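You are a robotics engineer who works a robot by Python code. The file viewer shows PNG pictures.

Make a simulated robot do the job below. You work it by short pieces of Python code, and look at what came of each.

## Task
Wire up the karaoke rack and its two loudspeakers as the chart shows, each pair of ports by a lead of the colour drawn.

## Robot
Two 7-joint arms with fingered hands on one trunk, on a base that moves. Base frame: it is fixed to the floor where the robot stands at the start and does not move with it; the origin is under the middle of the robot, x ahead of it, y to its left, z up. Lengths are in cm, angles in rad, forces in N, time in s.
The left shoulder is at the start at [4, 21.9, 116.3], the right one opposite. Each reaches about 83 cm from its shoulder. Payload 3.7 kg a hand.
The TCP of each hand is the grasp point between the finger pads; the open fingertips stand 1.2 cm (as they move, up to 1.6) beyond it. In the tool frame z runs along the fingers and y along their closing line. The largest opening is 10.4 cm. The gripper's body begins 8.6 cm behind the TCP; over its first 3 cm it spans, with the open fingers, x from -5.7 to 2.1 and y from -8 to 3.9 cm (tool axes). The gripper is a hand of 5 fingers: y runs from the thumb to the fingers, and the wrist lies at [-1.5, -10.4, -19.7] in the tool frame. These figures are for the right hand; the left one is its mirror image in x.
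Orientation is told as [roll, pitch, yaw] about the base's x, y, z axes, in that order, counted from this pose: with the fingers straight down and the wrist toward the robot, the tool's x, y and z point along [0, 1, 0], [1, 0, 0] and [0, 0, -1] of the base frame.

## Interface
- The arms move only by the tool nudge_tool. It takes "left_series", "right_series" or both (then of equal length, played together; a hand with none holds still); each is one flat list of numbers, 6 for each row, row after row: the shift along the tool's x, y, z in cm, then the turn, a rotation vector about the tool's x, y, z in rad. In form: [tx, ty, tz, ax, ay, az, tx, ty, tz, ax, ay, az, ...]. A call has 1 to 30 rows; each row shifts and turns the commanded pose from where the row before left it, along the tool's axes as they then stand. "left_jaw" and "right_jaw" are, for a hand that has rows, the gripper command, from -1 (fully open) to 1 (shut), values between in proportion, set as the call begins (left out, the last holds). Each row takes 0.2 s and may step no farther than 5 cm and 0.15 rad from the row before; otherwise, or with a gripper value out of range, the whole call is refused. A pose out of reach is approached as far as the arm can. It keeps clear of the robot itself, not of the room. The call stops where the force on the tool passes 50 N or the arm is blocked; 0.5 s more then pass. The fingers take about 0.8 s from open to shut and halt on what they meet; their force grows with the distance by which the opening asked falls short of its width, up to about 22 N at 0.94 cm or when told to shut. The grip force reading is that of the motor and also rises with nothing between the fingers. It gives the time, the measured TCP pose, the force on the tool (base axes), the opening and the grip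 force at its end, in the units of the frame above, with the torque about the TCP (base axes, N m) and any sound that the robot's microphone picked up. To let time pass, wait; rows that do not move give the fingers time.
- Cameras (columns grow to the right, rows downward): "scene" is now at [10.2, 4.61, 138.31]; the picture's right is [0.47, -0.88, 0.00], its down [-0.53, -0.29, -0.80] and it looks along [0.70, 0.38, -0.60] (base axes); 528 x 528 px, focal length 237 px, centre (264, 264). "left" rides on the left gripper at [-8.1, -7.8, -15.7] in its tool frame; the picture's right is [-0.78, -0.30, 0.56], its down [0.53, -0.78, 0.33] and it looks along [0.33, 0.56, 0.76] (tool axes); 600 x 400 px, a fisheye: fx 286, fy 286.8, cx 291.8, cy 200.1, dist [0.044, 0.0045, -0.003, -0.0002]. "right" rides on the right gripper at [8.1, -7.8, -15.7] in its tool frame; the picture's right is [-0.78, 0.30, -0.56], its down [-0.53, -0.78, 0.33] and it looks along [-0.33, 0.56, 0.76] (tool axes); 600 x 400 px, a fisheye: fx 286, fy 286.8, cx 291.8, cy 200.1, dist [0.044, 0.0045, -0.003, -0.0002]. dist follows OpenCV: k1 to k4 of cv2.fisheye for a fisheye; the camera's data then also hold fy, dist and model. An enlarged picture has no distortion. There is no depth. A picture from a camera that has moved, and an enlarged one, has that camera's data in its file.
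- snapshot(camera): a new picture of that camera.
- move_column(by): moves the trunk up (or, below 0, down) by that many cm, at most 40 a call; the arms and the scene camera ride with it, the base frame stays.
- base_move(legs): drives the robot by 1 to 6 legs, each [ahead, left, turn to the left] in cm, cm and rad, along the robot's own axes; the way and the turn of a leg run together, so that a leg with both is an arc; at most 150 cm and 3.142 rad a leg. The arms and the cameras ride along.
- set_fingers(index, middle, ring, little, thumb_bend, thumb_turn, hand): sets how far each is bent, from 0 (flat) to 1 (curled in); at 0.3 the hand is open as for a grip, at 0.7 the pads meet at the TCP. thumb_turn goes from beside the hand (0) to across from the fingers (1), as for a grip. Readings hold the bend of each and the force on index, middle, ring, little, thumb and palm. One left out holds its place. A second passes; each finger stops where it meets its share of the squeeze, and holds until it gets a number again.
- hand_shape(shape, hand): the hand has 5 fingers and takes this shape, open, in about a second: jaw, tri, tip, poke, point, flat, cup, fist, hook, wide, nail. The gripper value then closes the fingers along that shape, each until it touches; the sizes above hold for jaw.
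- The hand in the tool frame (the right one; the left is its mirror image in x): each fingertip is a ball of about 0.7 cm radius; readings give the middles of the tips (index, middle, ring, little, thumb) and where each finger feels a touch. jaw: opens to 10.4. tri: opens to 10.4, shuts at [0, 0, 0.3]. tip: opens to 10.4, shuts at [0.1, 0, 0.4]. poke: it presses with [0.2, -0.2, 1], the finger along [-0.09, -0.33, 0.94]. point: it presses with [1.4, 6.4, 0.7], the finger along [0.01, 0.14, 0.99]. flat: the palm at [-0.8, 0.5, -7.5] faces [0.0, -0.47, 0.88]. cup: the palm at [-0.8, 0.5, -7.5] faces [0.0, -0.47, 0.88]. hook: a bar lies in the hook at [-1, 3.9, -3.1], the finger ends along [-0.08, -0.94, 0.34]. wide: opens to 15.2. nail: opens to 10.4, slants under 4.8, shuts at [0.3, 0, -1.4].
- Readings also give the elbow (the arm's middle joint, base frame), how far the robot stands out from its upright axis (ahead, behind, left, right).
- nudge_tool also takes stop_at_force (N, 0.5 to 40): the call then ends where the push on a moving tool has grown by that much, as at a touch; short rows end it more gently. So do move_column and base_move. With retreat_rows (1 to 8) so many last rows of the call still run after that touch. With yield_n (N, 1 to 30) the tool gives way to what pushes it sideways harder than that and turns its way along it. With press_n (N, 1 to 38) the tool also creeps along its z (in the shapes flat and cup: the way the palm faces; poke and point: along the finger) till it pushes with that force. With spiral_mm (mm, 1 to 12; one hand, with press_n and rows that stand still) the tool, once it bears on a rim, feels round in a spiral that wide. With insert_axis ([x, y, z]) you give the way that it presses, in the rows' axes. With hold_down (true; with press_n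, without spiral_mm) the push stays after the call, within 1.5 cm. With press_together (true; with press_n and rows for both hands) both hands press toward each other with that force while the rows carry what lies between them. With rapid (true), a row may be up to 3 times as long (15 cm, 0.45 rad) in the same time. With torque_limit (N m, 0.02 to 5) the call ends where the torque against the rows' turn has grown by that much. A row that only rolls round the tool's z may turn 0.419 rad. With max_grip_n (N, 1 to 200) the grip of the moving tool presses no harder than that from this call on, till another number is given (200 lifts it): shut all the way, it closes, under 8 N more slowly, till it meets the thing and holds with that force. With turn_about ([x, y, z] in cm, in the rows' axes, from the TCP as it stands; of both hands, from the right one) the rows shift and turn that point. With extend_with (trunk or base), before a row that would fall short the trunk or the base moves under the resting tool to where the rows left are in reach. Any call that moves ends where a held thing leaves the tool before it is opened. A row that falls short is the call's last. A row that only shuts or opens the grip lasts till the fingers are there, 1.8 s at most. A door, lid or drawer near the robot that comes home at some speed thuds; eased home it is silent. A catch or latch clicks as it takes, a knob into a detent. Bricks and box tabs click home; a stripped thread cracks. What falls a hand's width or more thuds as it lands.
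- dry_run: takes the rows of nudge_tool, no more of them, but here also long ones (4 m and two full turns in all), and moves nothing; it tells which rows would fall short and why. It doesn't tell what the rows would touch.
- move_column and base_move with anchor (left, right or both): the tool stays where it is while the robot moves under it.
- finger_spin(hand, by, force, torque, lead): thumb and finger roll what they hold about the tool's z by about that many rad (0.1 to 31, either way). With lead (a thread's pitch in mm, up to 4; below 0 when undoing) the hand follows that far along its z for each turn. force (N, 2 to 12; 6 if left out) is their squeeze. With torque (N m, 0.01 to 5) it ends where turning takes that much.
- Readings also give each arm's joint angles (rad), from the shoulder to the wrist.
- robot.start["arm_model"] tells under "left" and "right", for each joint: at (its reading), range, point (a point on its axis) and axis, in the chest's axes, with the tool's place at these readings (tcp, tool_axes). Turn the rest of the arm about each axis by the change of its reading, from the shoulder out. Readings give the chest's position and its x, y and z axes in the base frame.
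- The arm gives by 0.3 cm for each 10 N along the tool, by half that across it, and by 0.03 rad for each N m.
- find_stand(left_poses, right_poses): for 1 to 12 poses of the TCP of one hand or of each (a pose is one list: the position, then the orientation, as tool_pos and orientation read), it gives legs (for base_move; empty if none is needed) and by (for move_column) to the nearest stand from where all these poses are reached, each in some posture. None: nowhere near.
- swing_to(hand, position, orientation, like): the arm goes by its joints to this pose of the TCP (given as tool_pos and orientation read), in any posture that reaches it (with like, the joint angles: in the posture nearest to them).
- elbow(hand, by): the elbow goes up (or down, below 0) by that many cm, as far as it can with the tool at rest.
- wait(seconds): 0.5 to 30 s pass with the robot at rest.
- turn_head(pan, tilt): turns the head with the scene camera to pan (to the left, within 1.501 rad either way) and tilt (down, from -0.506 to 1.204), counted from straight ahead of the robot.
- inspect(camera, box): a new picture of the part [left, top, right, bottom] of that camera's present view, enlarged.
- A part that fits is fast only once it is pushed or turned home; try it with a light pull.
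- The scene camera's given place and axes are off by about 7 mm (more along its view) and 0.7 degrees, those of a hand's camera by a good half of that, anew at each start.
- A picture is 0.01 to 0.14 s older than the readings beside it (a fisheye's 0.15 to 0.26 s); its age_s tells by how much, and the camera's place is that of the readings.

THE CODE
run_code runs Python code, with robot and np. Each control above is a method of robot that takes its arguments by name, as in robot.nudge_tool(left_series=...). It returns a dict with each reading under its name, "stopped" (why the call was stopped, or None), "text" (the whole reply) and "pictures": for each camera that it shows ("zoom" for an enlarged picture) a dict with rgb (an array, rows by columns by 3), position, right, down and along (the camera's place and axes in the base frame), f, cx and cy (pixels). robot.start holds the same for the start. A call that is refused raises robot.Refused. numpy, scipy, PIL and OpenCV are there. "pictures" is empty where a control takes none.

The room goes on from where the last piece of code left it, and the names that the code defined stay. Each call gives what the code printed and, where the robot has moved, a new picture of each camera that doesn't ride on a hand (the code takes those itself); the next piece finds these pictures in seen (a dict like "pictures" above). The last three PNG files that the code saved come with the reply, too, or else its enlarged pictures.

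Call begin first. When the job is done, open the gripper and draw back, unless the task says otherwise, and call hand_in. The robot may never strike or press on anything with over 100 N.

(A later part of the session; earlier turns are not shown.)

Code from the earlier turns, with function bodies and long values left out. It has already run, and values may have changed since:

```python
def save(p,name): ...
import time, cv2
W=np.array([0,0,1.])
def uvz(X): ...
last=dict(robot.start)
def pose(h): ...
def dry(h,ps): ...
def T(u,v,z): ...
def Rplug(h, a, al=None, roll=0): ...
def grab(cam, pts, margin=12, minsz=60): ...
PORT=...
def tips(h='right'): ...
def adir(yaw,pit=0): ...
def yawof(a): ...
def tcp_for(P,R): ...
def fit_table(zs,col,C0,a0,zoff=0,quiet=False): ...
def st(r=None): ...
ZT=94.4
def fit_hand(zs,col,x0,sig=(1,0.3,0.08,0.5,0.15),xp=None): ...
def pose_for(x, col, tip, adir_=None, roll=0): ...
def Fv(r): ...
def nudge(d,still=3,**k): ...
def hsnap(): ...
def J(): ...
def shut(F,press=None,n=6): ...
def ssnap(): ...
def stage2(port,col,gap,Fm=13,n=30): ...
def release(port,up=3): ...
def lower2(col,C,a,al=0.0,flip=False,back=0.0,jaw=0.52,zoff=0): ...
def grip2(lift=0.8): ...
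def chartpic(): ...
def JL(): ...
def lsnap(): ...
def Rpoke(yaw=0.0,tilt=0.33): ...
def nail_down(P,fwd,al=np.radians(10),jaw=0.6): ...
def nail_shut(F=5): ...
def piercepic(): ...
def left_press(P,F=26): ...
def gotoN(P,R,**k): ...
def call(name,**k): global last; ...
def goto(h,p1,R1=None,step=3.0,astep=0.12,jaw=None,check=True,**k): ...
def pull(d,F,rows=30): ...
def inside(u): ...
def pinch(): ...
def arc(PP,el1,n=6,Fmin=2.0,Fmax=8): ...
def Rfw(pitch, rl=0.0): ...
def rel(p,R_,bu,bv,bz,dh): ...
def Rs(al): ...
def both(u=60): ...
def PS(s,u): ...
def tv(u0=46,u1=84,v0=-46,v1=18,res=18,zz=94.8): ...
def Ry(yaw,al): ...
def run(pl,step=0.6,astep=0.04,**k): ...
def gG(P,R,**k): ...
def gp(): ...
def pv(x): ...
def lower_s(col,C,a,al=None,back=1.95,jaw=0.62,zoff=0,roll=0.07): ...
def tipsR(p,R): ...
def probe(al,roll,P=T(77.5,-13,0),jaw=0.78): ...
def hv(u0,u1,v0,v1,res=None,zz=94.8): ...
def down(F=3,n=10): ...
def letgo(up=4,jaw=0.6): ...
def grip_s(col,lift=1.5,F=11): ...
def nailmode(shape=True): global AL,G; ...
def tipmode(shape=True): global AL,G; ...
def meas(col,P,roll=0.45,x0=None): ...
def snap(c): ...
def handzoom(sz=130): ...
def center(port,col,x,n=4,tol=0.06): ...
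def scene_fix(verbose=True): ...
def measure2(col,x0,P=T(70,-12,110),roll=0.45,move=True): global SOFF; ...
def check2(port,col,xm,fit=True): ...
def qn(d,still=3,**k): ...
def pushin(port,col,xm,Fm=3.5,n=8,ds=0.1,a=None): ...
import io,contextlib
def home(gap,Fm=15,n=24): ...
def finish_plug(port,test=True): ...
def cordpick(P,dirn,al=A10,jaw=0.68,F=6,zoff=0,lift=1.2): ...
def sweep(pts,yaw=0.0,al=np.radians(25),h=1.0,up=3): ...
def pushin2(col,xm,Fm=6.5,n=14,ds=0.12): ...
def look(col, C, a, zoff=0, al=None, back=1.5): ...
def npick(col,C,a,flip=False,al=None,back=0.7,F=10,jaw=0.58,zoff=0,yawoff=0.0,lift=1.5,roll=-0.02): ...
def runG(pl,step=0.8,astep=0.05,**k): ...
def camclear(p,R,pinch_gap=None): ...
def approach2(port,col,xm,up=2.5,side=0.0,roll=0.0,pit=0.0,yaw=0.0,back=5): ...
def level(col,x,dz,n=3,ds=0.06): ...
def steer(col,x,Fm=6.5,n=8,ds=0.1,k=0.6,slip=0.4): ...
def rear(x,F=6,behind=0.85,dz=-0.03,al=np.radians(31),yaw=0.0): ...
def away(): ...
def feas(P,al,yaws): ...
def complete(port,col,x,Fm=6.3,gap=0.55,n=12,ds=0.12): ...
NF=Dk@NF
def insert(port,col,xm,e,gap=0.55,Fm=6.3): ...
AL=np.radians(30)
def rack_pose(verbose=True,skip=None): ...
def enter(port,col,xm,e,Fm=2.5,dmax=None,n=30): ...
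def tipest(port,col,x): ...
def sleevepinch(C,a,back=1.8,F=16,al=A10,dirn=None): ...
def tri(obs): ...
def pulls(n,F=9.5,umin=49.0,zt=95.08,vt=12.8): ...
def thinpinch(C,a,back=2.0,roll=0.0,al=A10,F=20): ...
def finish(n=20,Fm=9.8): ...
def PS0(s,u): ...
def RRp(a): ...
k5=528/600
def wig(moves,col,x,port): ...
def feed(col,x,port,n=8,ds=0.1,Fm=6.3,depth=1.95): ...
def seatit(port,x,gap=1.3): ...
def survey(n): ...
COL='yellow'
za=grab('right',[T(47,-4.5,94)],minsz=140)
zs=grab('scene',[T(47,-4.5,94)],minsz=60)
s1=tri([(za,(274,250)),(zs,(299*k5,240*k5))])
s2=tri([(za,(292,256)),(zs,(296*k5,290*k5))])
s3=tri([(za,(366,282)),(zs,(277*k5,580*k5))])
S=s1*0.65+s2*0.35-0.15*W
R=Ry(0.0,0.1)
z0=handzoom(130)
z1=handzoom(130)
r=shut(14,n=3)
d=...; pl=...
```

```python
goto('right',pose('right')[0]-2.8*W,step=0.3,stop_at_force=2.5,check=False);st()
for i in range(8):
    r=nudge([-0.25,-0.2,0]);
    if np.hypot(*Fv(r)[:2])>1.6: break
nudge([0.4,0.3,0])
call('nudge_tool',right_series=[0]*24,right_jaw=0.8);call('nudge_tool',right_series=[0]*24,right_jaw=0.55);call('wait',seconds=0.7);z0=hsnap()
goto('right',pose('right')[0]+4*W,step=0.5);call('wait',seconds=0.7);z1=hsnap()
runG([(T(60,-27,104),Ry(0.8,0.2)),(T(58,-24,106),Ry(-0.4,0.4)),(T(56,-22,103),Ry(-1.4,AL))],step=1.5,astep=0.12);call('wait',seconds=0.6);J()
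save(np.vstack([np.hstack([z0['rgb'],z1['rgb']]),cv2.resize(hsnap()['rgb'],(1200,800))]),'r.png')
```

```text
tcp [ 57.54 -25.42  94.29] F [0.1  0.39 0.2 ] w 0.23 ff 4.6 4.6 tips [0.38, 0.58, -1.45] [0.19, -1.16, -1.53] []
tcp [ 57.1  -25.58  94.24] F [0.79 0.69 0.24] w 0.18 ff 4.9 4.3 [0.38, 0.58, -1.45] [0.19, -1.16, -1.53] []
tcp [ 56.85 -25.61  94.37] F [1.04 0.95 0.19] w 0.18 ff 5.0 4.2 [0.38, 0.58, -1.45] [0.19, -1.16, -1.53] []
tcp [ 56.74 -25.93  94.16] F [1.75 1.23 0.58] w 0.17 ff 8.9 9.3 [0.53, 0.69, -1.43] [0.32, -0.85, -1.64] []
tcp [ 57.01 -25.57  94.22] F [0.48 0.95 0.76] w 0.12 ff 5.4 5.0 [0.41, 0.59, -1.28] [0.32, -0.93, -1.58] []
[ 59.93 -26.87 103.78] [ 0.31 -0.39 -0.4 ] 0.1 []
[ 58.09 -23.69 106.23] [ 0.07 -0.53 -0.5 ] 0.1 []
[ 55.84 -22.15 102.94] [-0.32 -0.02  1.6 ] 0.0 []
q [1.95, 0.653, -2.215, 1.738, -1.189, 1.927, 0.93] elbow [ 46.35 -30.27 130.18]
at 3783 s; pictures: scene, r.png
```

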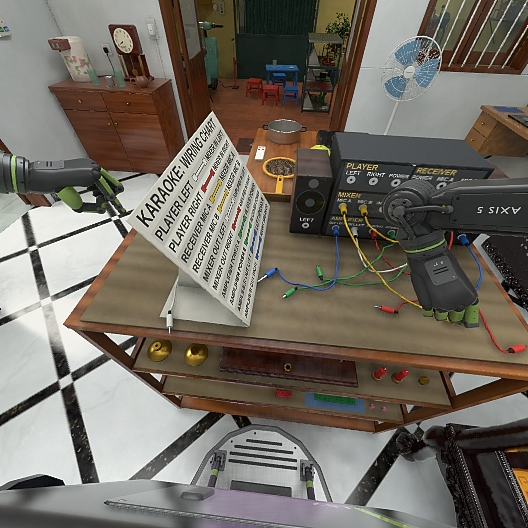

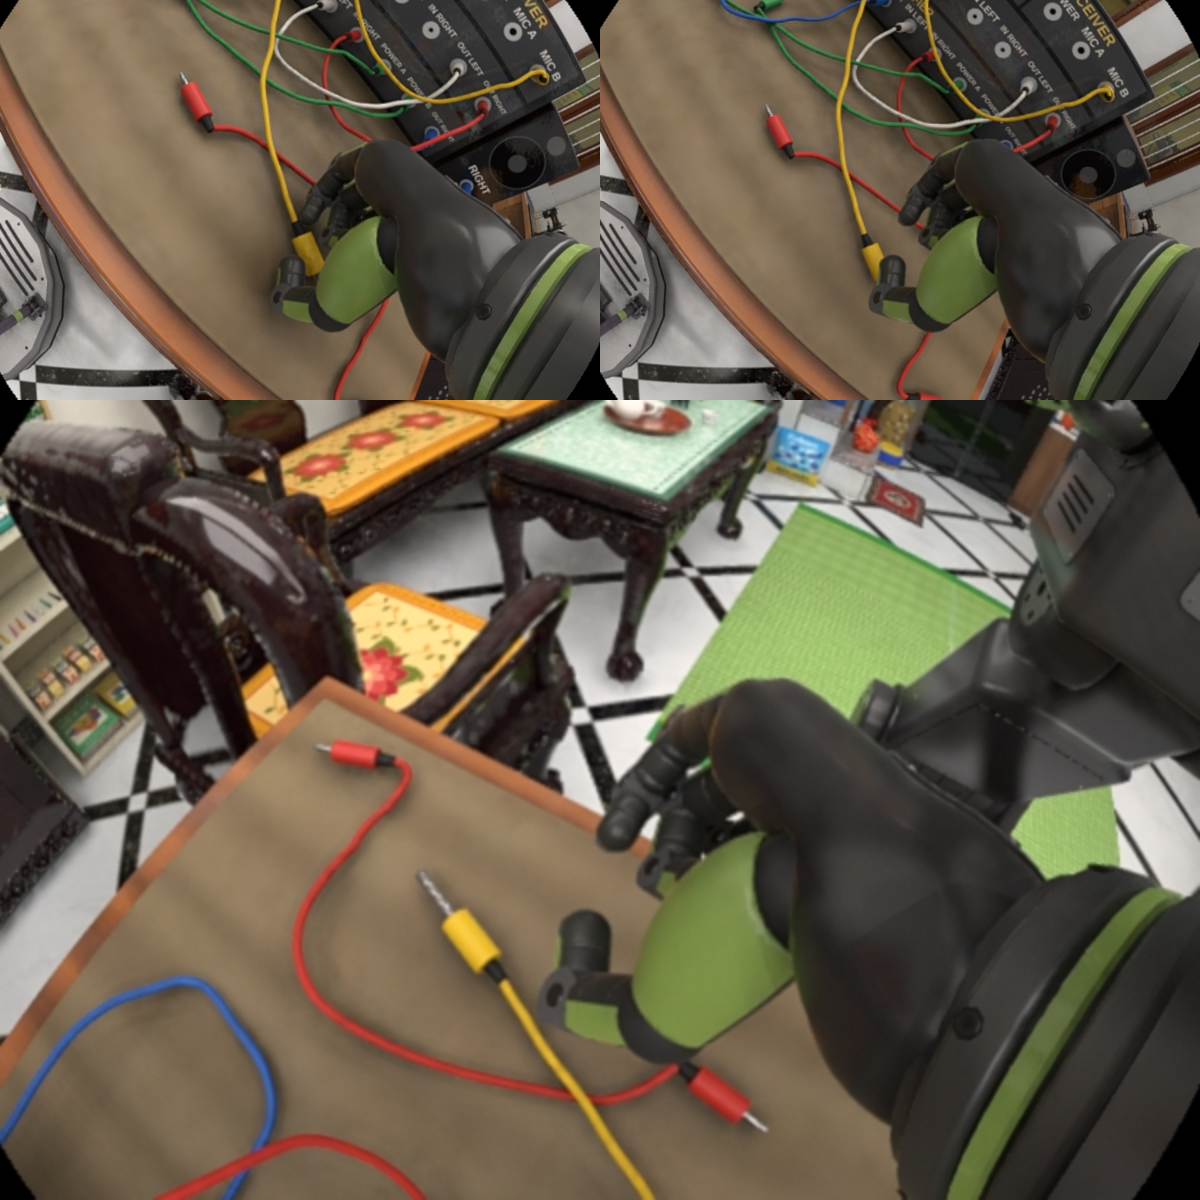

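```python
C,a,im0=fit_table([grab('right',[T(56.5,-26.5,95.2)],minsz=130)],'yellow',T(56.5,-26.5,95.2),adir(-1.9))
yo=max(0,-1.8-yawof(a));im=npick('yellow',C,a,back=0.7,jaw=0.52,yawoff=yo)
runG([(T(60,-25,101),Ry(-1.3,AL)),(T(64,-23,107),Ry(-0.5,AL)),(T(68,-20,113),Ry(0.3,AL))],step=0.8,astep=0.08,stop_at_force=3)
x,im2=measure2(COL,np.array([0.7,0,-0.1,0,0.1]),P=T(70,-20,114));xm=x.copy();print(xm)
save(im,'b.png');save(im2,'a.png')
```

```text
yellow C [ 57.38 -26.68  95.1 ] yaw -1.949 medres 0.016
yellow C [ 57.28 -26.83  95.1 ] yaw -1.949 medres 0.008
yellow C [ 57.35 -26.9   95.1 ] yaw -1.945 medres 0.005
down [95.13 95.2 ] [0.1, 0.1, 0.0, 0.1, 4.2, 0.0]
tcp [ 57.39 -26.25  93.75] F [ 1.69 -0.44  4.37] w 0.87 ff 6.8 8.9 tips [0.44, 0.72, -1.34] [0.33, -1.6, -1.56] []
tcp [ 57.28 -26.3   93.85] F [ 2.29 -0.75  5.  ] w 0.57 ff 11.9 13.3 tips [0.25, 0.88, -1.26] [0.35, -1.39, -1.42] []
[[0.34, 0.33, -1.18], None, None, None, [0.21, -1.01, -1.39]]
tcp [ 57.22 -26.22  95.32] F [-0.07 -0.18  0.19] w 0.91 ff 4.3 4.3 tips [0.38, 0.74, -1.29] [0.16, -1.7, -1.58] []
[[0.25, 0.29, -1.26], None, None, None, [0.18, -1.09, -1.41]]
[ 59.86 -24.76 100.92] [-0.9 -0.7  0.8] 4.2 []
[ 64.13 -23.1  107.16] [ 0.27  0.24 -0.1 ] 4.8 []
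[ 67.93 -20.17 113.05] [ 0.22  0.05 -0.2 ] 4.9 []
tcp [ 70.   -19.61 112.62] F [-0.15 -0.09  0.03] w 0.78 ff 5.3 5.1 tips [0.38, 0.74, -1.29] [0.44, -1.55, -1.47] []
rings ['PL_L', 'PL_R', 'PL_P', 'RC_P', 'RC_A', 'MX_IL', 'MX_IR'] shift [-0.33 -0.1  -0.01] rot [0.0, 0.0001, -0.0007] res 0.003
scene rings 7 shift [-0.21  0.11  0.  ] rot [-0.0019, 0.002, -0.0018] res 0.005
in hand [0.896, 0.219, -0.051, -0.007, 0.111, 0.0, -0.0]
in hand [0.878, 0.22, -0.053, -0.027, 0.067, 0.0, 0.0, 0.014, -0.059]
in hand [0.876, 0.195, -0.102, -0.026, 0.065, 0.0, 0.0, -0.011, -0.011]
[ 0.88  0.2  -0.1  -0.03  0.06]
at 3811 s; pictures: scene, b.png, a.png
```

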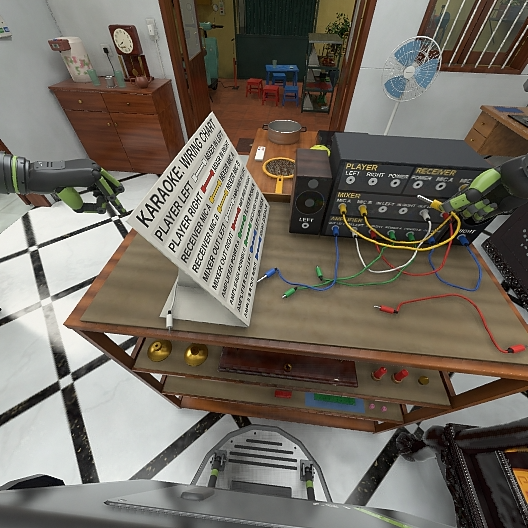

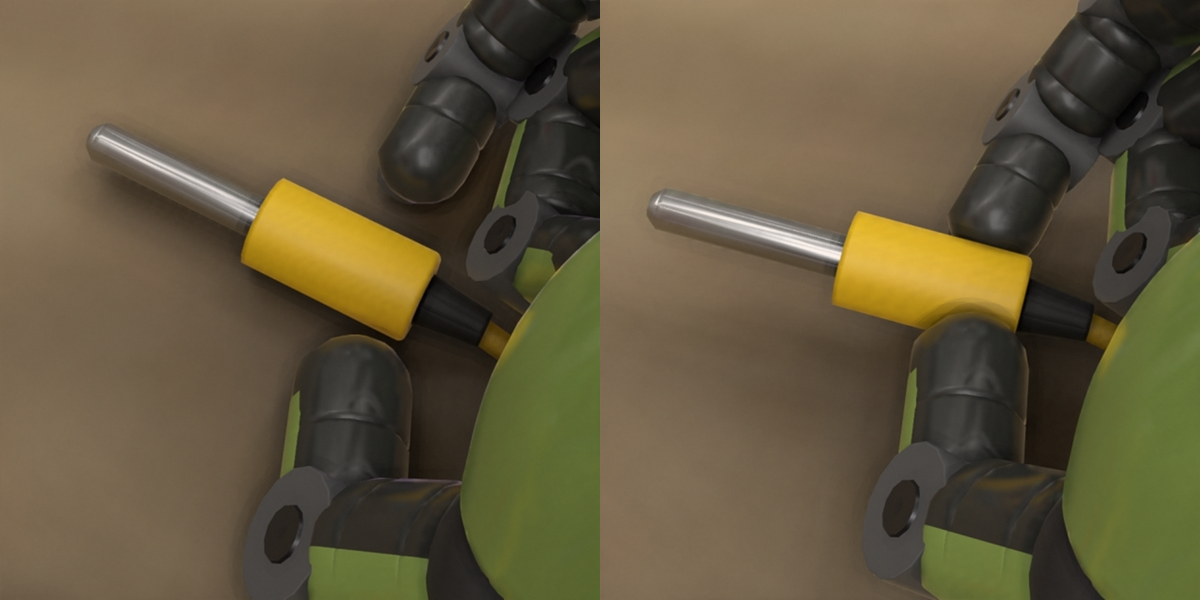

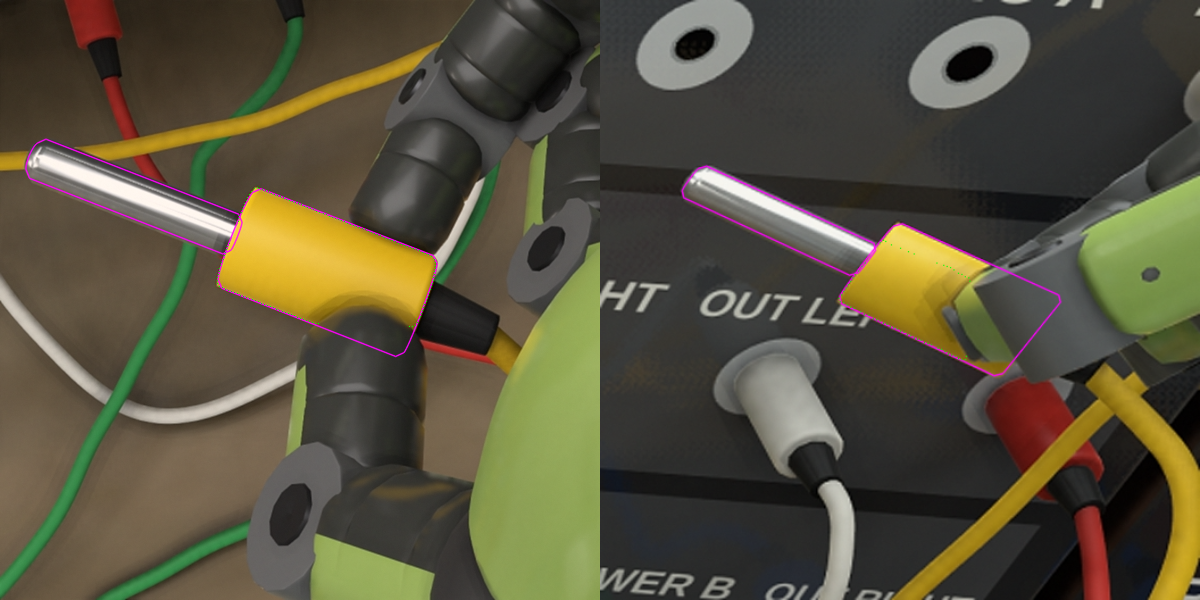

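```python
p1,R=pose_for(xm,COL,PORT['RC_A']-NF*4.5+3*W,NF)
gG(T(70,-24,116),R,step=1.0,astep=0.07)
x,e=approach2('RC_A',COL,xm,up=2.0,back=4,pit=0.0)
x,e=enter('RC_A',COL,xm,e,Fm=2.2)
save(handzoom(150),'a.png');print(e)
```

```text
camera to face with pin 60% in: 2.94
tip-port [-0.67  0.25  0.06] dir [0.04 0.  ] dx [-0.05  0.03  0.04]
tip-port [-0.74  0.    0.02] dir [0.04 0.  ] dx [-0.05  0.04  0.04]
q [2.135, 0.773, -2.166, 1.679, -1.946, 1.557, -0.597] elbow [ 42.25 -32.99 133.56]
tcp [ 75.18 -25.27 111.17] F [-0.12  0.06 -0.12] w 0.89 ff 4.8 4.6 tips [0.38, 0.74, -1.29] [0.33, -1.57, -1.59] []
F [-0.14  0.2  -0.05] w 0.85 4.1 [] tip-port [-0.36 -0.05  0.  ] dir [0.04 0.  ] dx [-0.05  0.04  0.04]
F [ 0.19 -0.02 -0.2 ] w 0.84 4.1 [] tip-port [-0.32  0.32 -0.04] dir [0.09 0.  ] dx [-0.06  0.1   0.08]
F [ 0.1   0.42 -0.21] w 0.84 4.0 [] tip-port [-0.02  0.04 -0.09] dir [0.07 0.  ] dx [-0.07  0.11  0.07]
F [-0.26 -0.19 -0.5 ] w 0.81 4.4 [] tip-port [0.   0.13 0.09] dir [0.07 0.  ] dx [-0.07  0.11  0.07]
F [ 0.16 -0.54  0.18] w 0.76 5.2 [] tip-port [ 0.24 -0.23 -0.08] dir [ 0.03 -0.  ] dx [-0.02  0.06  0.03]
F [-0.02 -0.22 -0.22] w 0.76 5.2 [] tip-port [ 0.35 -0.3  -0.11] dir [0.03 0.  ] dx [-0.02  0.06  0.03]
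F [-0.05  0.19 -0.43] w 0.76 5.2 [] tip-port [ 0.45 -0.13 -0.16] dir [0.03 0.  ] dx [-0.02  0.06  0.03]
F [-0.36 -0.07 -0.04] w 0.76 5.1 [] tip-port [ 0.51 -0.24 -0.04] dir [0.03 0.  ] dx [-0.02  0.06  0.03]
F [-0.24  0.38 -0.02] w 0.76 5.2 [] tip-port [ 0.86 -0.07  0.02] dir [0.05 0.  ] dx [-0.02  0.08  0.05]
F [ 0.04  0.13 -0.4 ] w 0.76 5.1 [] tip-port [ 1.09 -0.03 -0.14] dir [ 0.06 -0.  ] dx [-0.02  0.09  0.06]
F [-0.34  0.47  0.21] w 0.76 5.1 [] tip-port [ 1.29 -0.06 -0.18] dir [ 0.06 -0.  ] dx [-0.03  0.08  0.05]
F [-3.04  1.4   0.14] w 0.56 11.4 [] tip-port [ 1.3   0.01 -0.  ] dir [0.07 0.  ] dx [-0.11  0.01  0.07]
[ 1.3   0.01 -0.  ]
at 3830 s; pictures: scene, a.png
```

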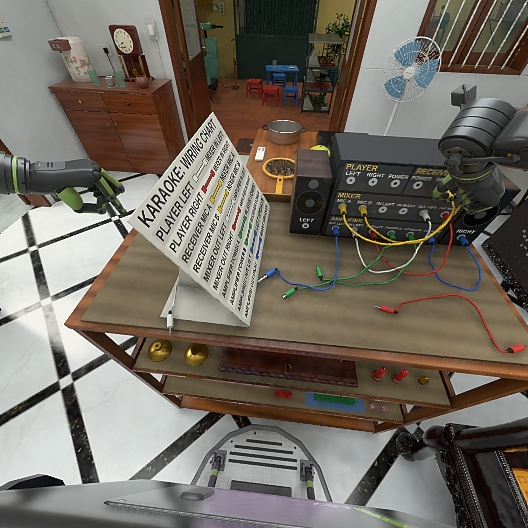

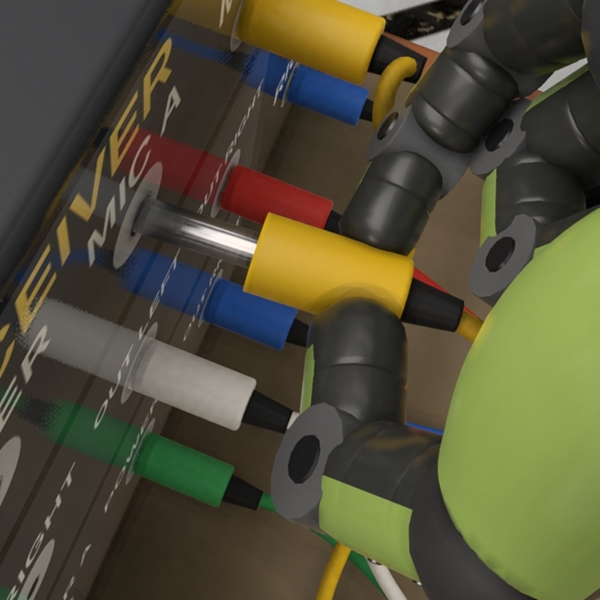

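```python
xf,im=wig([[0.0,0.12,0],[0.03,0.1,0]],COL,x,'RC_A')
xf,im=feed(COL,xf,'RC_A',n=12,depth=2.05);save(im,'b.png')
if tipest('RC_A',COL,xf)[0]>1.9 and not last['stopped']:
    xf[2]=xm[2]-0.02;xf[4]=xm[4]
    ok,im=seatit('RC_A',xf);save(im,'a.png');print(ok)
    if ok: qn([-2,0,2]);away();save(tv(),'t.png')
```

```text
[0.0, 0.12, 0] F [-3.64  1.32  0.36] tip [ 1.33 -0.03 -0.09] dir [ 0.05 -0.01] x [ 0.77  0.14 -0.12  0.03  0.06] 12.0 []
[0.03, 0.1, 0] F [-3.33  0.64 -0.16] tip [ 1.36 -0.03 -0.12] dir [ 0.03 -0.01] x [ 0.79  0.11 -0.13  0.    0.05] 12.1 []
[np.float64(0.1), np.float64(0.04), np.float64(-0.01)] F [-3.88  0.54 -0.13] tip [ 1.36 -0.02 -0.12] dir [ 0.04 -0.01] x [ 0.79  0.11 -0.13  0.01  0.05] 12.2 []
[np.float64(0.1), np.float64(0.03), np.float64(-0.01)] F [-4.43  0.57 -0.11] tip [ 1.38  0.03 -0.09] dir [ 0.04 -0.02] x [ 0.78  0.09 -0.14  0.02  0.04] 12.2 []
[np.float64(0.1), np.float64(0.03), np.float64(-0.01)] F [-4.04  0.26  0.39] tip [ 1.48 -0.07 -0.04] dir [ 0.02 -0.  ] x [ 0.78  0.06 -0.12 -0.01  0.06] 12.4 []
[np.float64(0.1), np.float64(0.02), np.float64(0.02)] F [-4.59  0.45  0.31] tip [ 1.53 -0.06 -0.04] dir [0.02 0.  ] x [ 0.77  0.06 -0.12 -0.01  0.07] 12.5 []
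[np.float64(0.1), np.float64(0.03), np.float64(0.02)] F [-4.7   0.43  0.4 ] tip [ 1.76 -0.05 -0.22] dir [0.02 0.  ] x [ 0.78  0.05 -0.12 -0.01  0.07] 12.2 []
[np.float64(0.1), np.float64(0.03), np.float64(0.02)] F [-1.78 -0.53 -0.08] tip [ 1.97 -0.29 -0.05] dir [-0.02 -0.  ] x [ 0.77  0.12 -0.13 -0.05  0.06] 4.9 []
[np.float64(0.1), np.float64(-0.03), np.float64(-0.0)] F [-2.64 -1.02  0.16] tip [ 1.96 -0.27 -0.07] dir [-0.04 -0.01] x [ 0.74  0.17 -0.14 -0.07  0.05] 12.0 []
[np.float64(0.1), np.float64(-0.06), np.float64(0.01)] F [-2.14 -0.58 -0.4 ] tip [ 1.98 -0.1  -0.13] dir [-0.02 -0.02] x [ 0.79  0.1  -0.14 -0.04  0.05] 11.9 []
[np.float64(0.1), np.float64(-0.03), np.float64(-0.02)] F [-3.24 -0.38  0.3 ] tip [ 2.   -0.09 -0.14] dir [-0.01 -0.02] x [ 0.78  0.1  -0.15 -0.04  0.04] 12.0 []
[np.float64(0.1), np.float64(-0.02), np.float64(0.02)] F [-5.44  0.41 -0.29] tip [ 2.21 -0.06 -0.12] dir [-0.   -0.02] x [ 0.76  0.11 -0.16 -0.03  0.05] 12.0 []
tcp [ 76.73 -24.75 110.86] F [-0.86 -1.05  0.03] w 0.16 ff 6.4 3.3 tips [0.43, 0.51, -1.33] [0.22, -1.17, -1.56] []
[[0.5, 0.11, -1.18], None, None, None, [0.12, -0.61, -1.4]]
-0.09 F [-2.76 -1.76 -0.39] w 0.16 7.5 3.4 []
0.16 F [-5.86 -0.75  0.58] w 0.16 9.6 4.2 []
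0.17 F [-7.74 -0.53 -0.11] w 0.13 11.1 4.3 []
0.24 F [-10.    -1.04   0.02] w 0.13 12.7 4.3 []
0.44 F [-8.63 -0.52  0.07] w 0.17 11.4 4.5 []
0.56 F [-8.68 -0.12  0.06] w 0.14 11.8 4.8 []
0.56 F [-9.31  0.25 -0.08] w 0.14 12.3 5.0 []
0.96 F [-8.42 -0.42 -0.04] w 0.15 11.6 4.8 []
1.11 F [-8.39 -0.41  0.42] w 0.15 11.3 4.5 []
1.18 F [-8.23  0.2  -0.1 ] w 0.15 11.4 4.6 []
1.35 F [-8.38 -0.51 -0.36] w 0.15 11.5 4.6 ['heard: snap']
home F [-10.74   0.03  -0.05] []
pull [3.47 0.67 0.07] []
True
at 3874 s; pictures: scene, b.png, a.png, t.png
```

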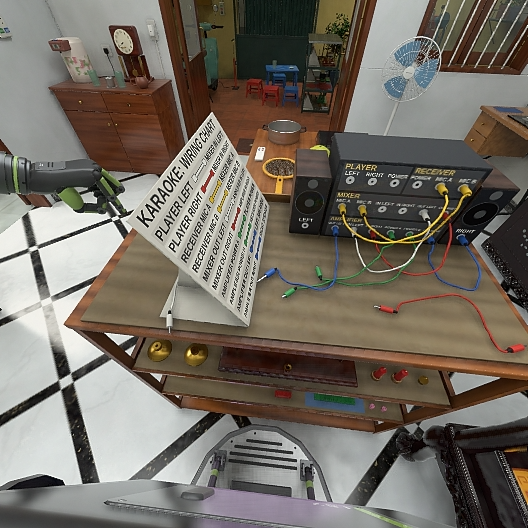

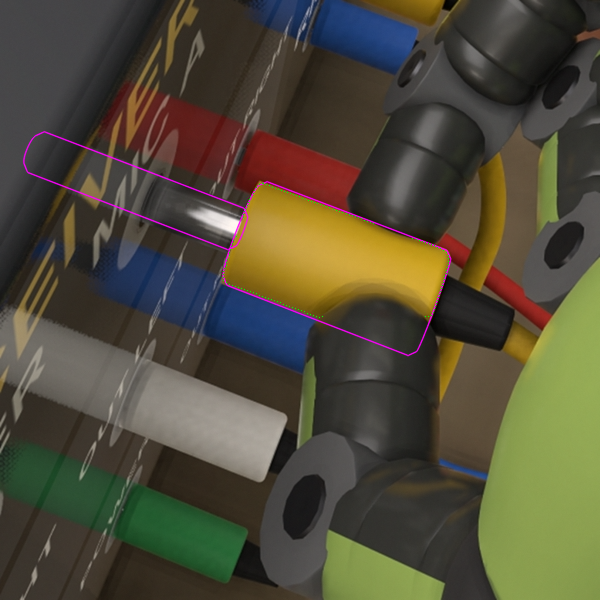

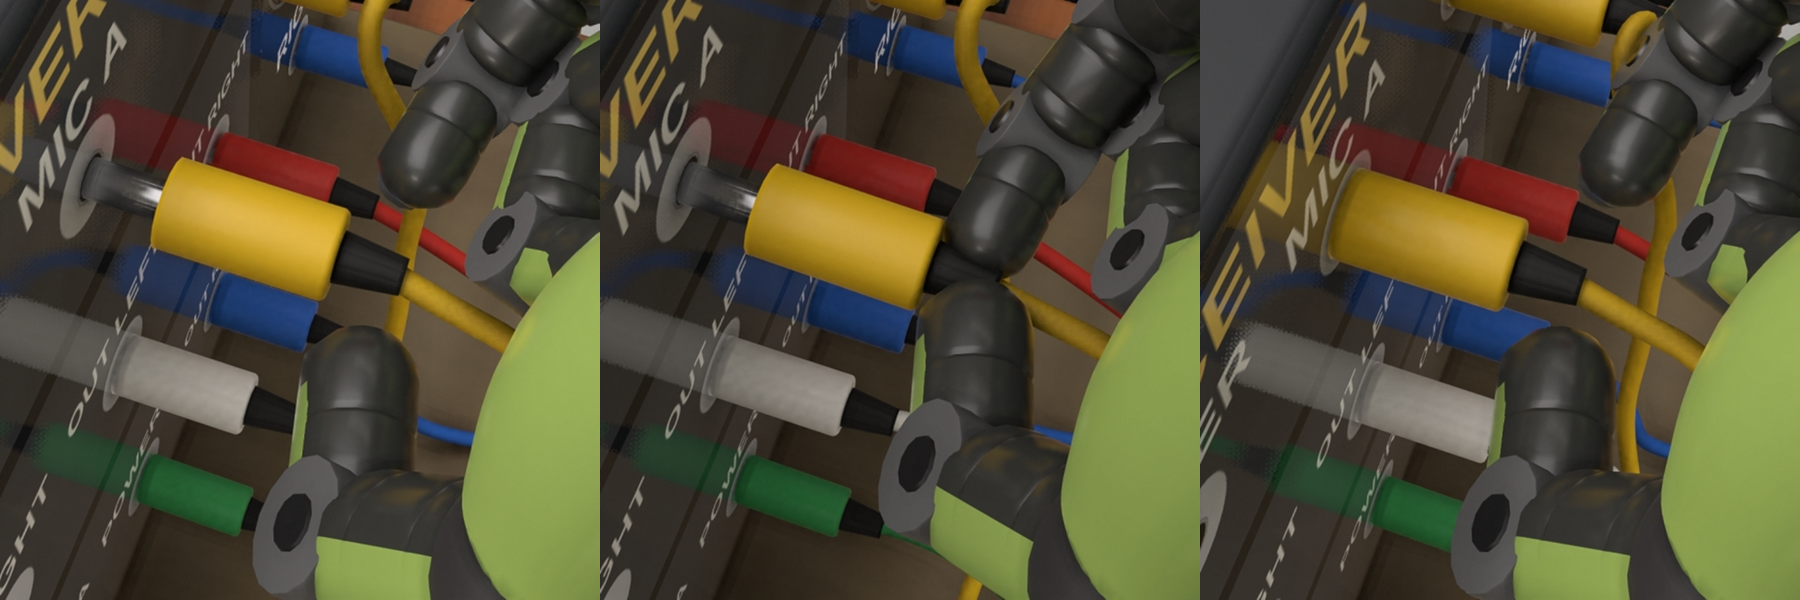

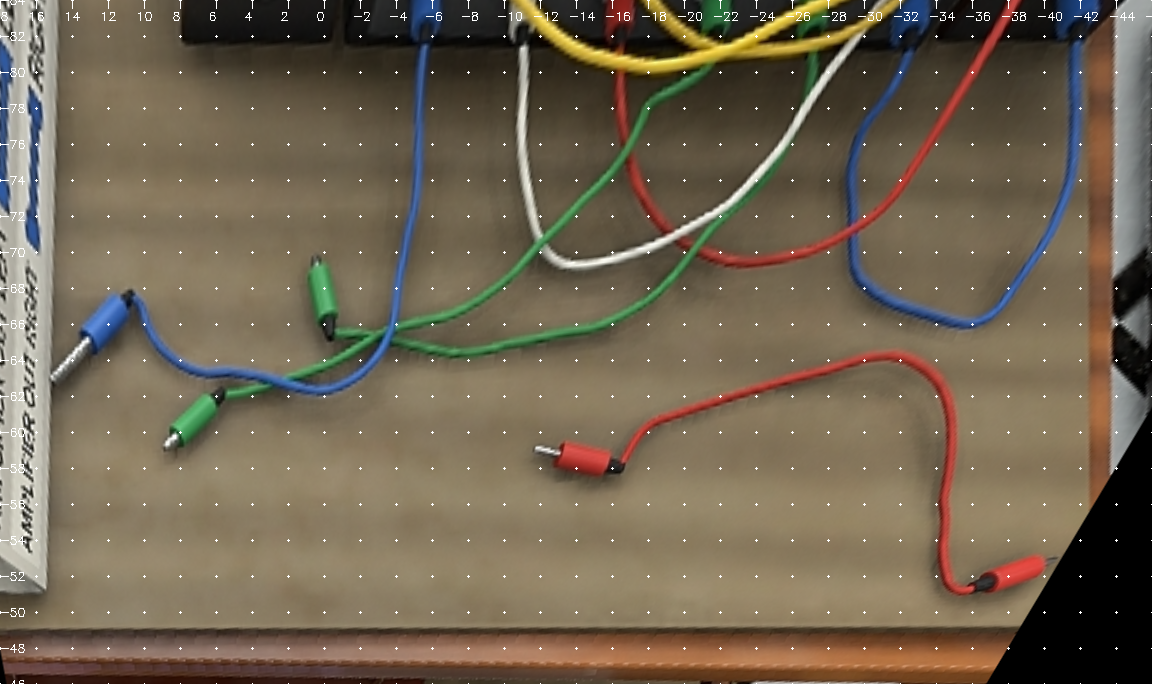

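```python
COL='blue'
gG(T(66,-5,112),Ry(1.3,0.5),step=2,astep=0.1)
R=Ry(2.05,AL);print(dry('right',[(tcp_for(T(68,9,101),R),R),(tcp_for(T(66.4,11.7,95.2),R),R)])['text'][:200])
gG(T(68.5,8.5,101.5),R,step=1.2,astep=0.1,jaw=0.54);call('wait',seconds=0.6);J()
C,a,im0=fit_table([grab('right',[T(65.9,12.2,95.2)],minsz=170)],'blue',T(65.9,12.2,95.2),adir(2.4));save(im0,'a.png')
```

```text
every row is in reach
right fingertips at the last pose, as now bent (base frame): [[62.9, 29.6, 95.3], [62.9, 26.3, 97.7], [64.0, 24.7, 97.5], [64.8, 23.7, 97.6], [60.2, 27.1, 95.4]]
q [1.782, 0.593, -2.026, 1.682, -1.344, 0.419, -2.475] elbow [ 48.56 -28.72 126.27]
blue C [65.45 12.12 95.08] yaw 2.401 medres 0.013
at 3882 s; pictures: scene, a.png
```

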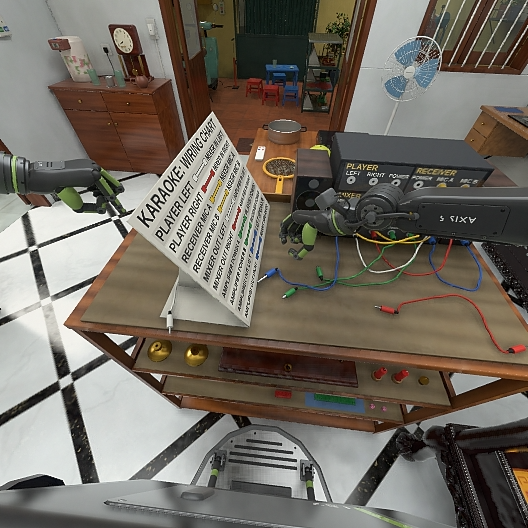

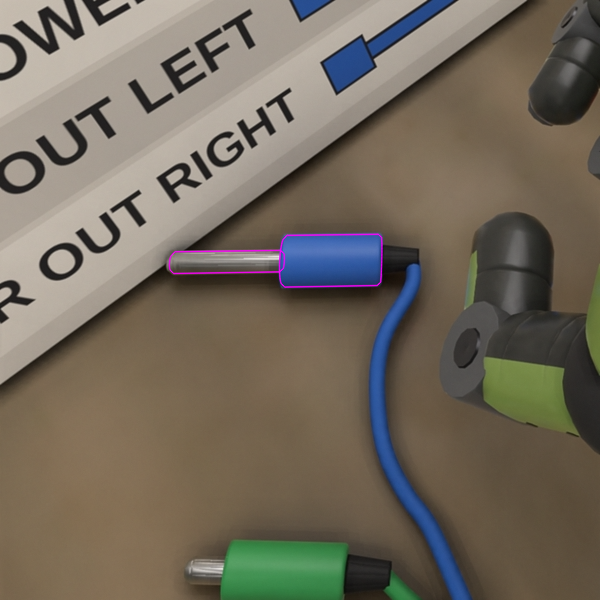

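```python
R=Rplug('right',adir(2.17),AL,roll=-0.02);P=C-0.55*a;P[2]=ZT+0.75
print(dry('right',[(tcp_for(P+3*W,R),R),(tcp_for(P,R),R)])['text'][:100])
gG(P+3*W,R,step=0.8,stop_at_force=3,check=False);gG(P+1.0*W,R,step=0.4,stop_at_force=3,check=False);call('wait',seconds=0.5);z0=handzoom(140)
gG(P+0.3*W,R,step=0.4,stop_at_force=3,check=False)
down(3.5,10);print(tips()[[0,4],2],last['right_finger forces']);r=shut(5,4.5);st(r);r=shut(10,4,n=5);st(r)
qn([0.2,-0.4,1.2]);r=call('wait',seconds=0.5);st(r);print(r.get('right_touch'))
save(np.hstack([z0['rgb'],handzoom(140)['rgb']]),'b.png')
```

```text
every row is in reach
right fingertips at the last pose, as now bent (base frame): [[62.2, 29.8, 95.
[95.12 95.18] [0.1, 0.1, 0.0, 0.1, 4.3, 0.0]
tcp [66.03 12.08 93.88] F [-1.07 -1.04  3.82] w 0.93 ff 5.8 8.9 tips [0.27, 1.04, -1.3] [0.36, -1.42, -1.55] []
tcp [66.06 12.06 93.85] F [-0.95 -1.59  4.17] w 0.85 ff 8.9 12.9 tips [0.4, 1.02, -1.37] [0.45, -1.42, -1.49] []
tcp [66.2  11.74 94.77] F [ 0.16 -0.54 -0.13] w 0.85 ff 5.2 5.1 tips [0.28, 1.0, -1.43] [0.45, -1.42, -1.49] []
[[0.29, 0.6, -1.42], None, None, None, [0.42, -0.75, -1.42]]
at 3896 s; pictures: scene, b.png
```

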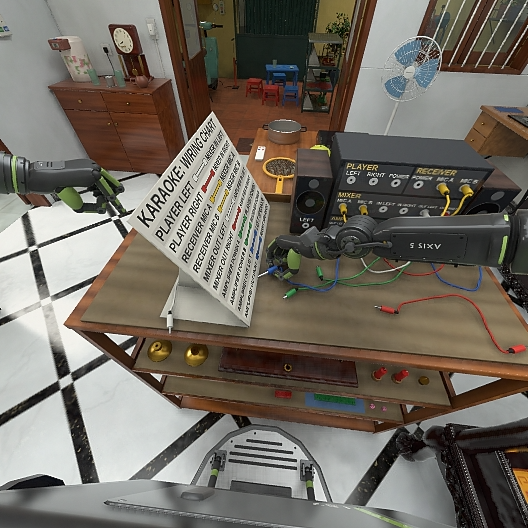

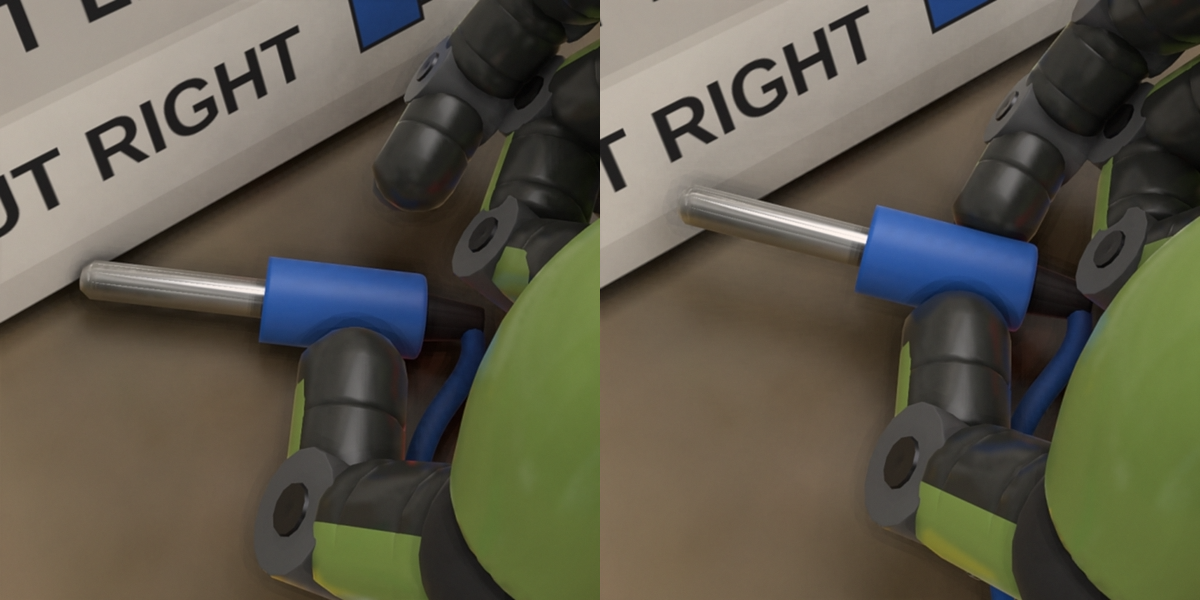

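```python
runG([(T(66.5,9,99),Ry(2.0,AL)),(T(69,7,103),Ry(1.3,AL))],step=0.7,astep=0.08,stop_at_force=3)
x,im2=measure2(COL,np.array([0.65,0,-0.1,0,0.05]),P=T(71,3,107));xm=x.copy();print(xm);save(im2,'b.png')
p1,R=pose_for(xm,COL,PORT['SP_L']-NF*4.5+3*W,NF)
gG(T(70,4,104),R,step=1.0,astep=0.07,stop_at_force=3);J()
save(cv2.resize(hsnap()['rgb'],(1200,800)),'r.png')
```

```text
[66.61  9.06 98.8 ] [-0.07 -0.29 -0.3 ] 5.2 []
[ 68.95   6.98 103.05] [0.61 0.36 0.1 ] 4.9 []
tcp [ 70.82   3.47 105.84] F [-0.24 -0.12  0.05] w 0.84 ff 4.6 4.3 tips [0.54, 1.09, -1.36] [0.31, -1.3, -1.5] []
rings ['PL_L', 'PL_R', 'PL_P', 'MX_IL'] shift [-0.42 -0.02 -0.05] rot [-0.001, -0.0008, -0.0014] res 0.003
scene rings 3 shift [-0.09  0.01  0.01] rot [-0.0001, 0.0029, -0.0027] res 0.009
in hand [0.58, 0.073, 0.029, 0.111, 0.062, -0.0, 0.0]
in hand [0.569, 0.084, 0.05, 0.097, 0.035, 0.0, 0.0, -0.095, -0.045]
in hand [0.548, 0.08, 0.043, 0.078, 0.007, 0.0, 0.0, -0.048, -0.012]
[0.55 0.08 0.04 0.08 0.01]
q [1.845, 0.045, -1.983, 1.517, -1.758, 1.836, 0.08] elbow [ 52.36 -11.6  129.15]
at 3908 s; pictures: scene, b.png, r.png
```

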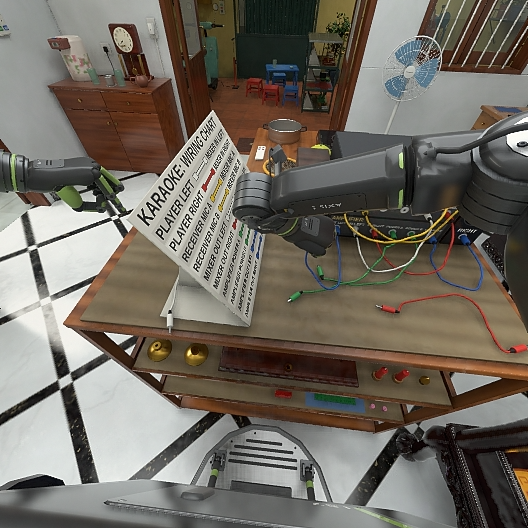

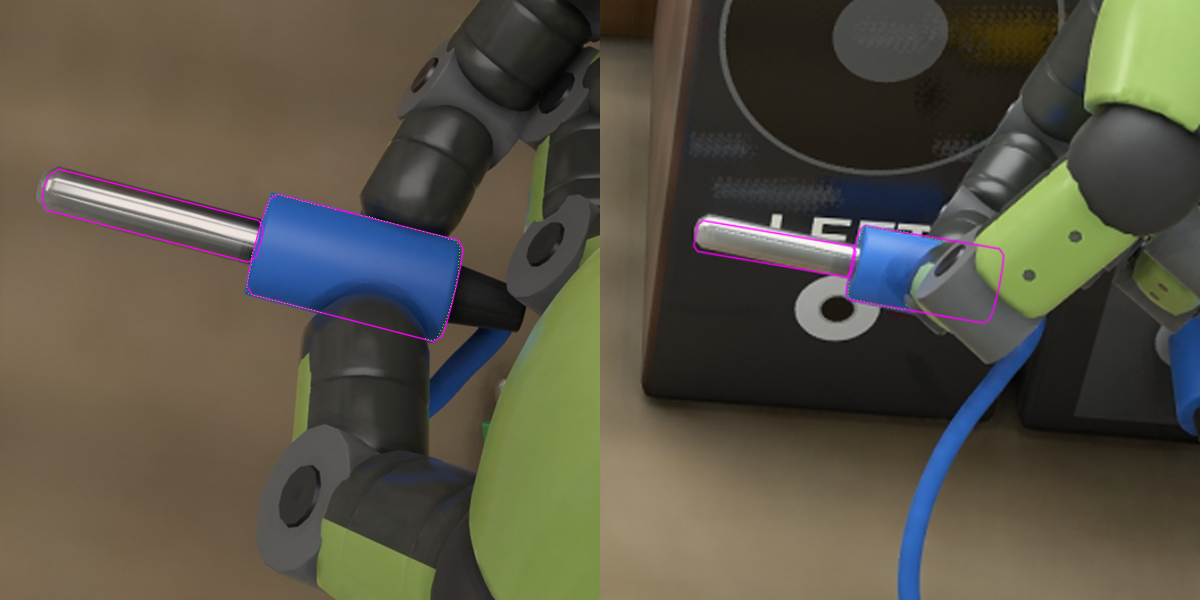

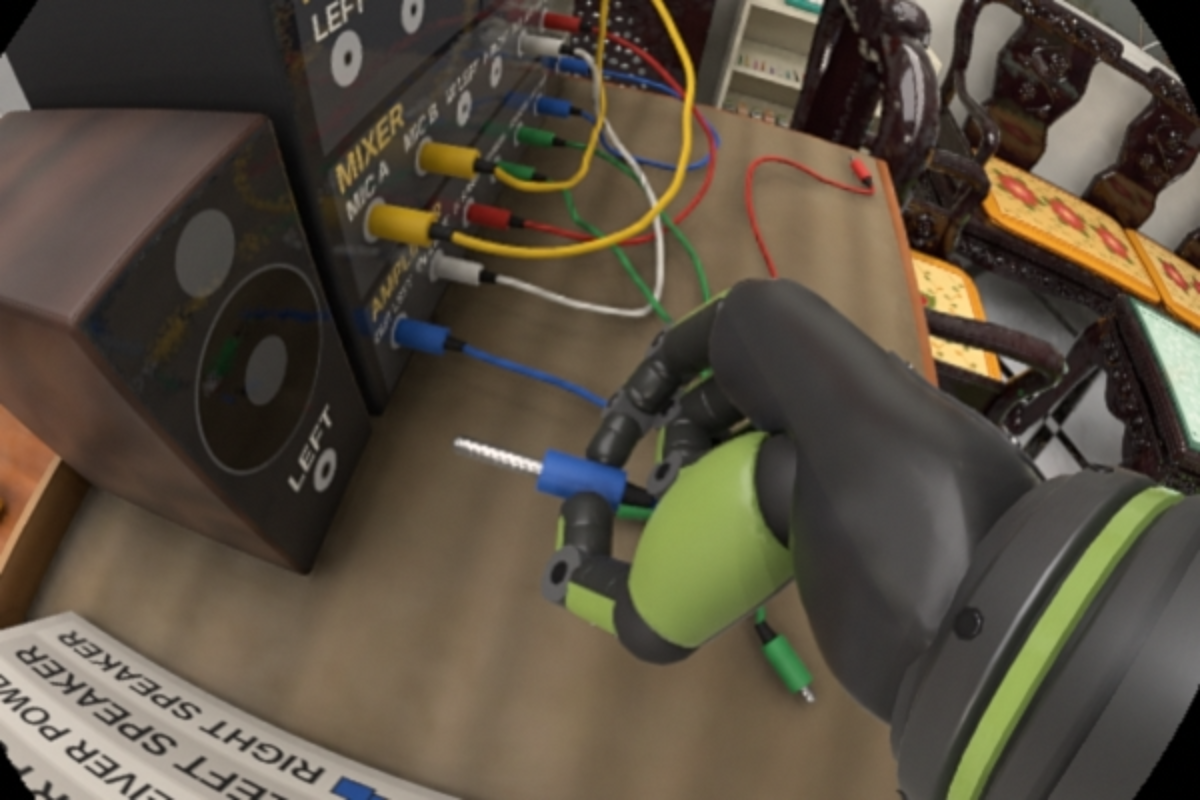

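```python
PORT['SP_L']=T(81.05,3.7,97.92);SKIP=()
xm[4]=0.025;xm[2]=0.02
with contextlib.redirect_stdout(io.StringIO()): xm,_=fit_hand([handzoom(115)],COL,xm,sig=(1,0.3,0.01,0.5,0.008))
x,e=approach2('SP_L',COL,xm,up=2.0,back=4,pit=0.0);rack_pose()
z0=handzoom(170)
x,e=enter('SP_L',COL,xm,e,Fm=2.2)
save(np.hstack([z0['rgb'],handzoom(150)['rgb']]),'a.png');print(e)
```

```text
camera to face with pin 60% in: 2.6
tip-port [-0.62  0.26 -0.  ] dir [ 0.03 -0.01] dx [-0.04  0.03  0.03]
tip-port [-0.77  0.17 -0.03] dir [ 0.04 -0.01] dx [-0.05  0.05  0.05]
tip-port [-0.74 -0.05 -0.03] dir [ 0.04 -0.01] dx [-0.05  0.05  0.05]
q [1.676, -0.014, -2.035, 1.223, -1.892, 1.709, -0.089] elbow [ 53.13  -9.79 124.12]
tcp [75.85  3.13 96.6 ] F [ 0.17 -0.16 -0.35] w 0.89 ff 4.4 4.5 tips [0.43, 0.93, -1.41] [0.3, -1.38, -1.48] []
rings [] shift [0. 0. 0.] rot [0.0, 0.0, 0.0] res None
F [ 0.02 -0.   -0.07] w 0.89 4.4 [] tip-port [-0.58 -0.02  0.08] dir [ 0.05 -0.01] dx [-0.05  0.05  0.05]
F [ 0.19 -0.52 -0.22] w 0.79 4.0 [] tip-port [-0.28 -0.18  0.05] dir [ 0.03 -0.  ] dx [-0.04  0.06  0.03]
F [0.21 0.19 0.04] w 0.79 4.0 [] tip-port [-0.21  0.07 -0.06] dir [ 0.03 -0.01] dx [-0.04  0.05  0.03]
F [ 0.1   0.34 -0.14] w 0.79 4.0 [] tip-port [-0.11 -0.07 -0.06] dir [ 0.03 -0.01] dx [-0.04  0.05  0.03]
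F [0.22 0.44 0.37] w 0.79 4.1 [] tip-port [0.12 0.06 0.03] dir [ 0.03 -0.  ] dx [-0.04  0.05  0.04]
F [-0.22  0.16 -0.03] w 0.8 4.6 [] tip-port [ 0.44 -0.1   0.14] dir [-0.01 -0.01] dx [-0.    0.   -0.01]
F [ 0.23 -0.41 -0.22] w 0.8 4.6 [] tip-port [ 0.47 -0.12  0.12] dir [-0.02 -0.  ] dx [-0.   -0.   -0.02]
F [0.18 0.35 0.08] w 0.8 4.7 [] tip-port [ 0.55 -0.19  0.1 ] dir [-0.02 -0.  ] dx [-0.   -0.   -0.02]
F [-0.12  0.1   0.06] w 0.79 4.5 [] tip-port [ 0.63 -0.05 -0.01] dir [-0.02 -0.01] dx [ 0.   -0.   -0.02]
F [-0.28  0.28 -0.13] w 0.8 4.6 [] tip-port [ 0.95 -0.   -0.06] dir [ 0.01 -0.01] dx [-0.02  0.02  0.01]
F [-0.09 -0.19 -0.23] w 0.8 4.5 [] tip-port [0.98 0.13 0.18] dir [-0.02 -0.01] dx [-0.01  0.01 -0.02]
F [-0.3  -0.29 -0.13] w 0.8 4.5 [] tip-port [ 1.22  0.02 -0.02] dir [-0.02 -0.01] dx [-0.02  0.01 -0.02]
F [ 0.17  0.08 -0.34] w 0.8 4.4 [] tip-port [ 1.48 -0.06 -0.06] dir [-0.01 -0.  ] dx [-0.03  0.02 -0.01]
F [-1.95 -0.56  0.25] w 0.88 5.1 [] tip-port [ 1.61 -0.12 -0.07] dir [-0.01 -0.  ] dx [-0.09 -0.02 -0.  ]
F [-2.62 -0.01  0.24] w 0.83 7.4 [] tip-port [1.91 0.07 0.08] dir [ 0. -0.] dx [-0.17  0.01  0.  ]
[1.91 0.07 0.08]
at 3929 s; pictures: scene, a.png
```

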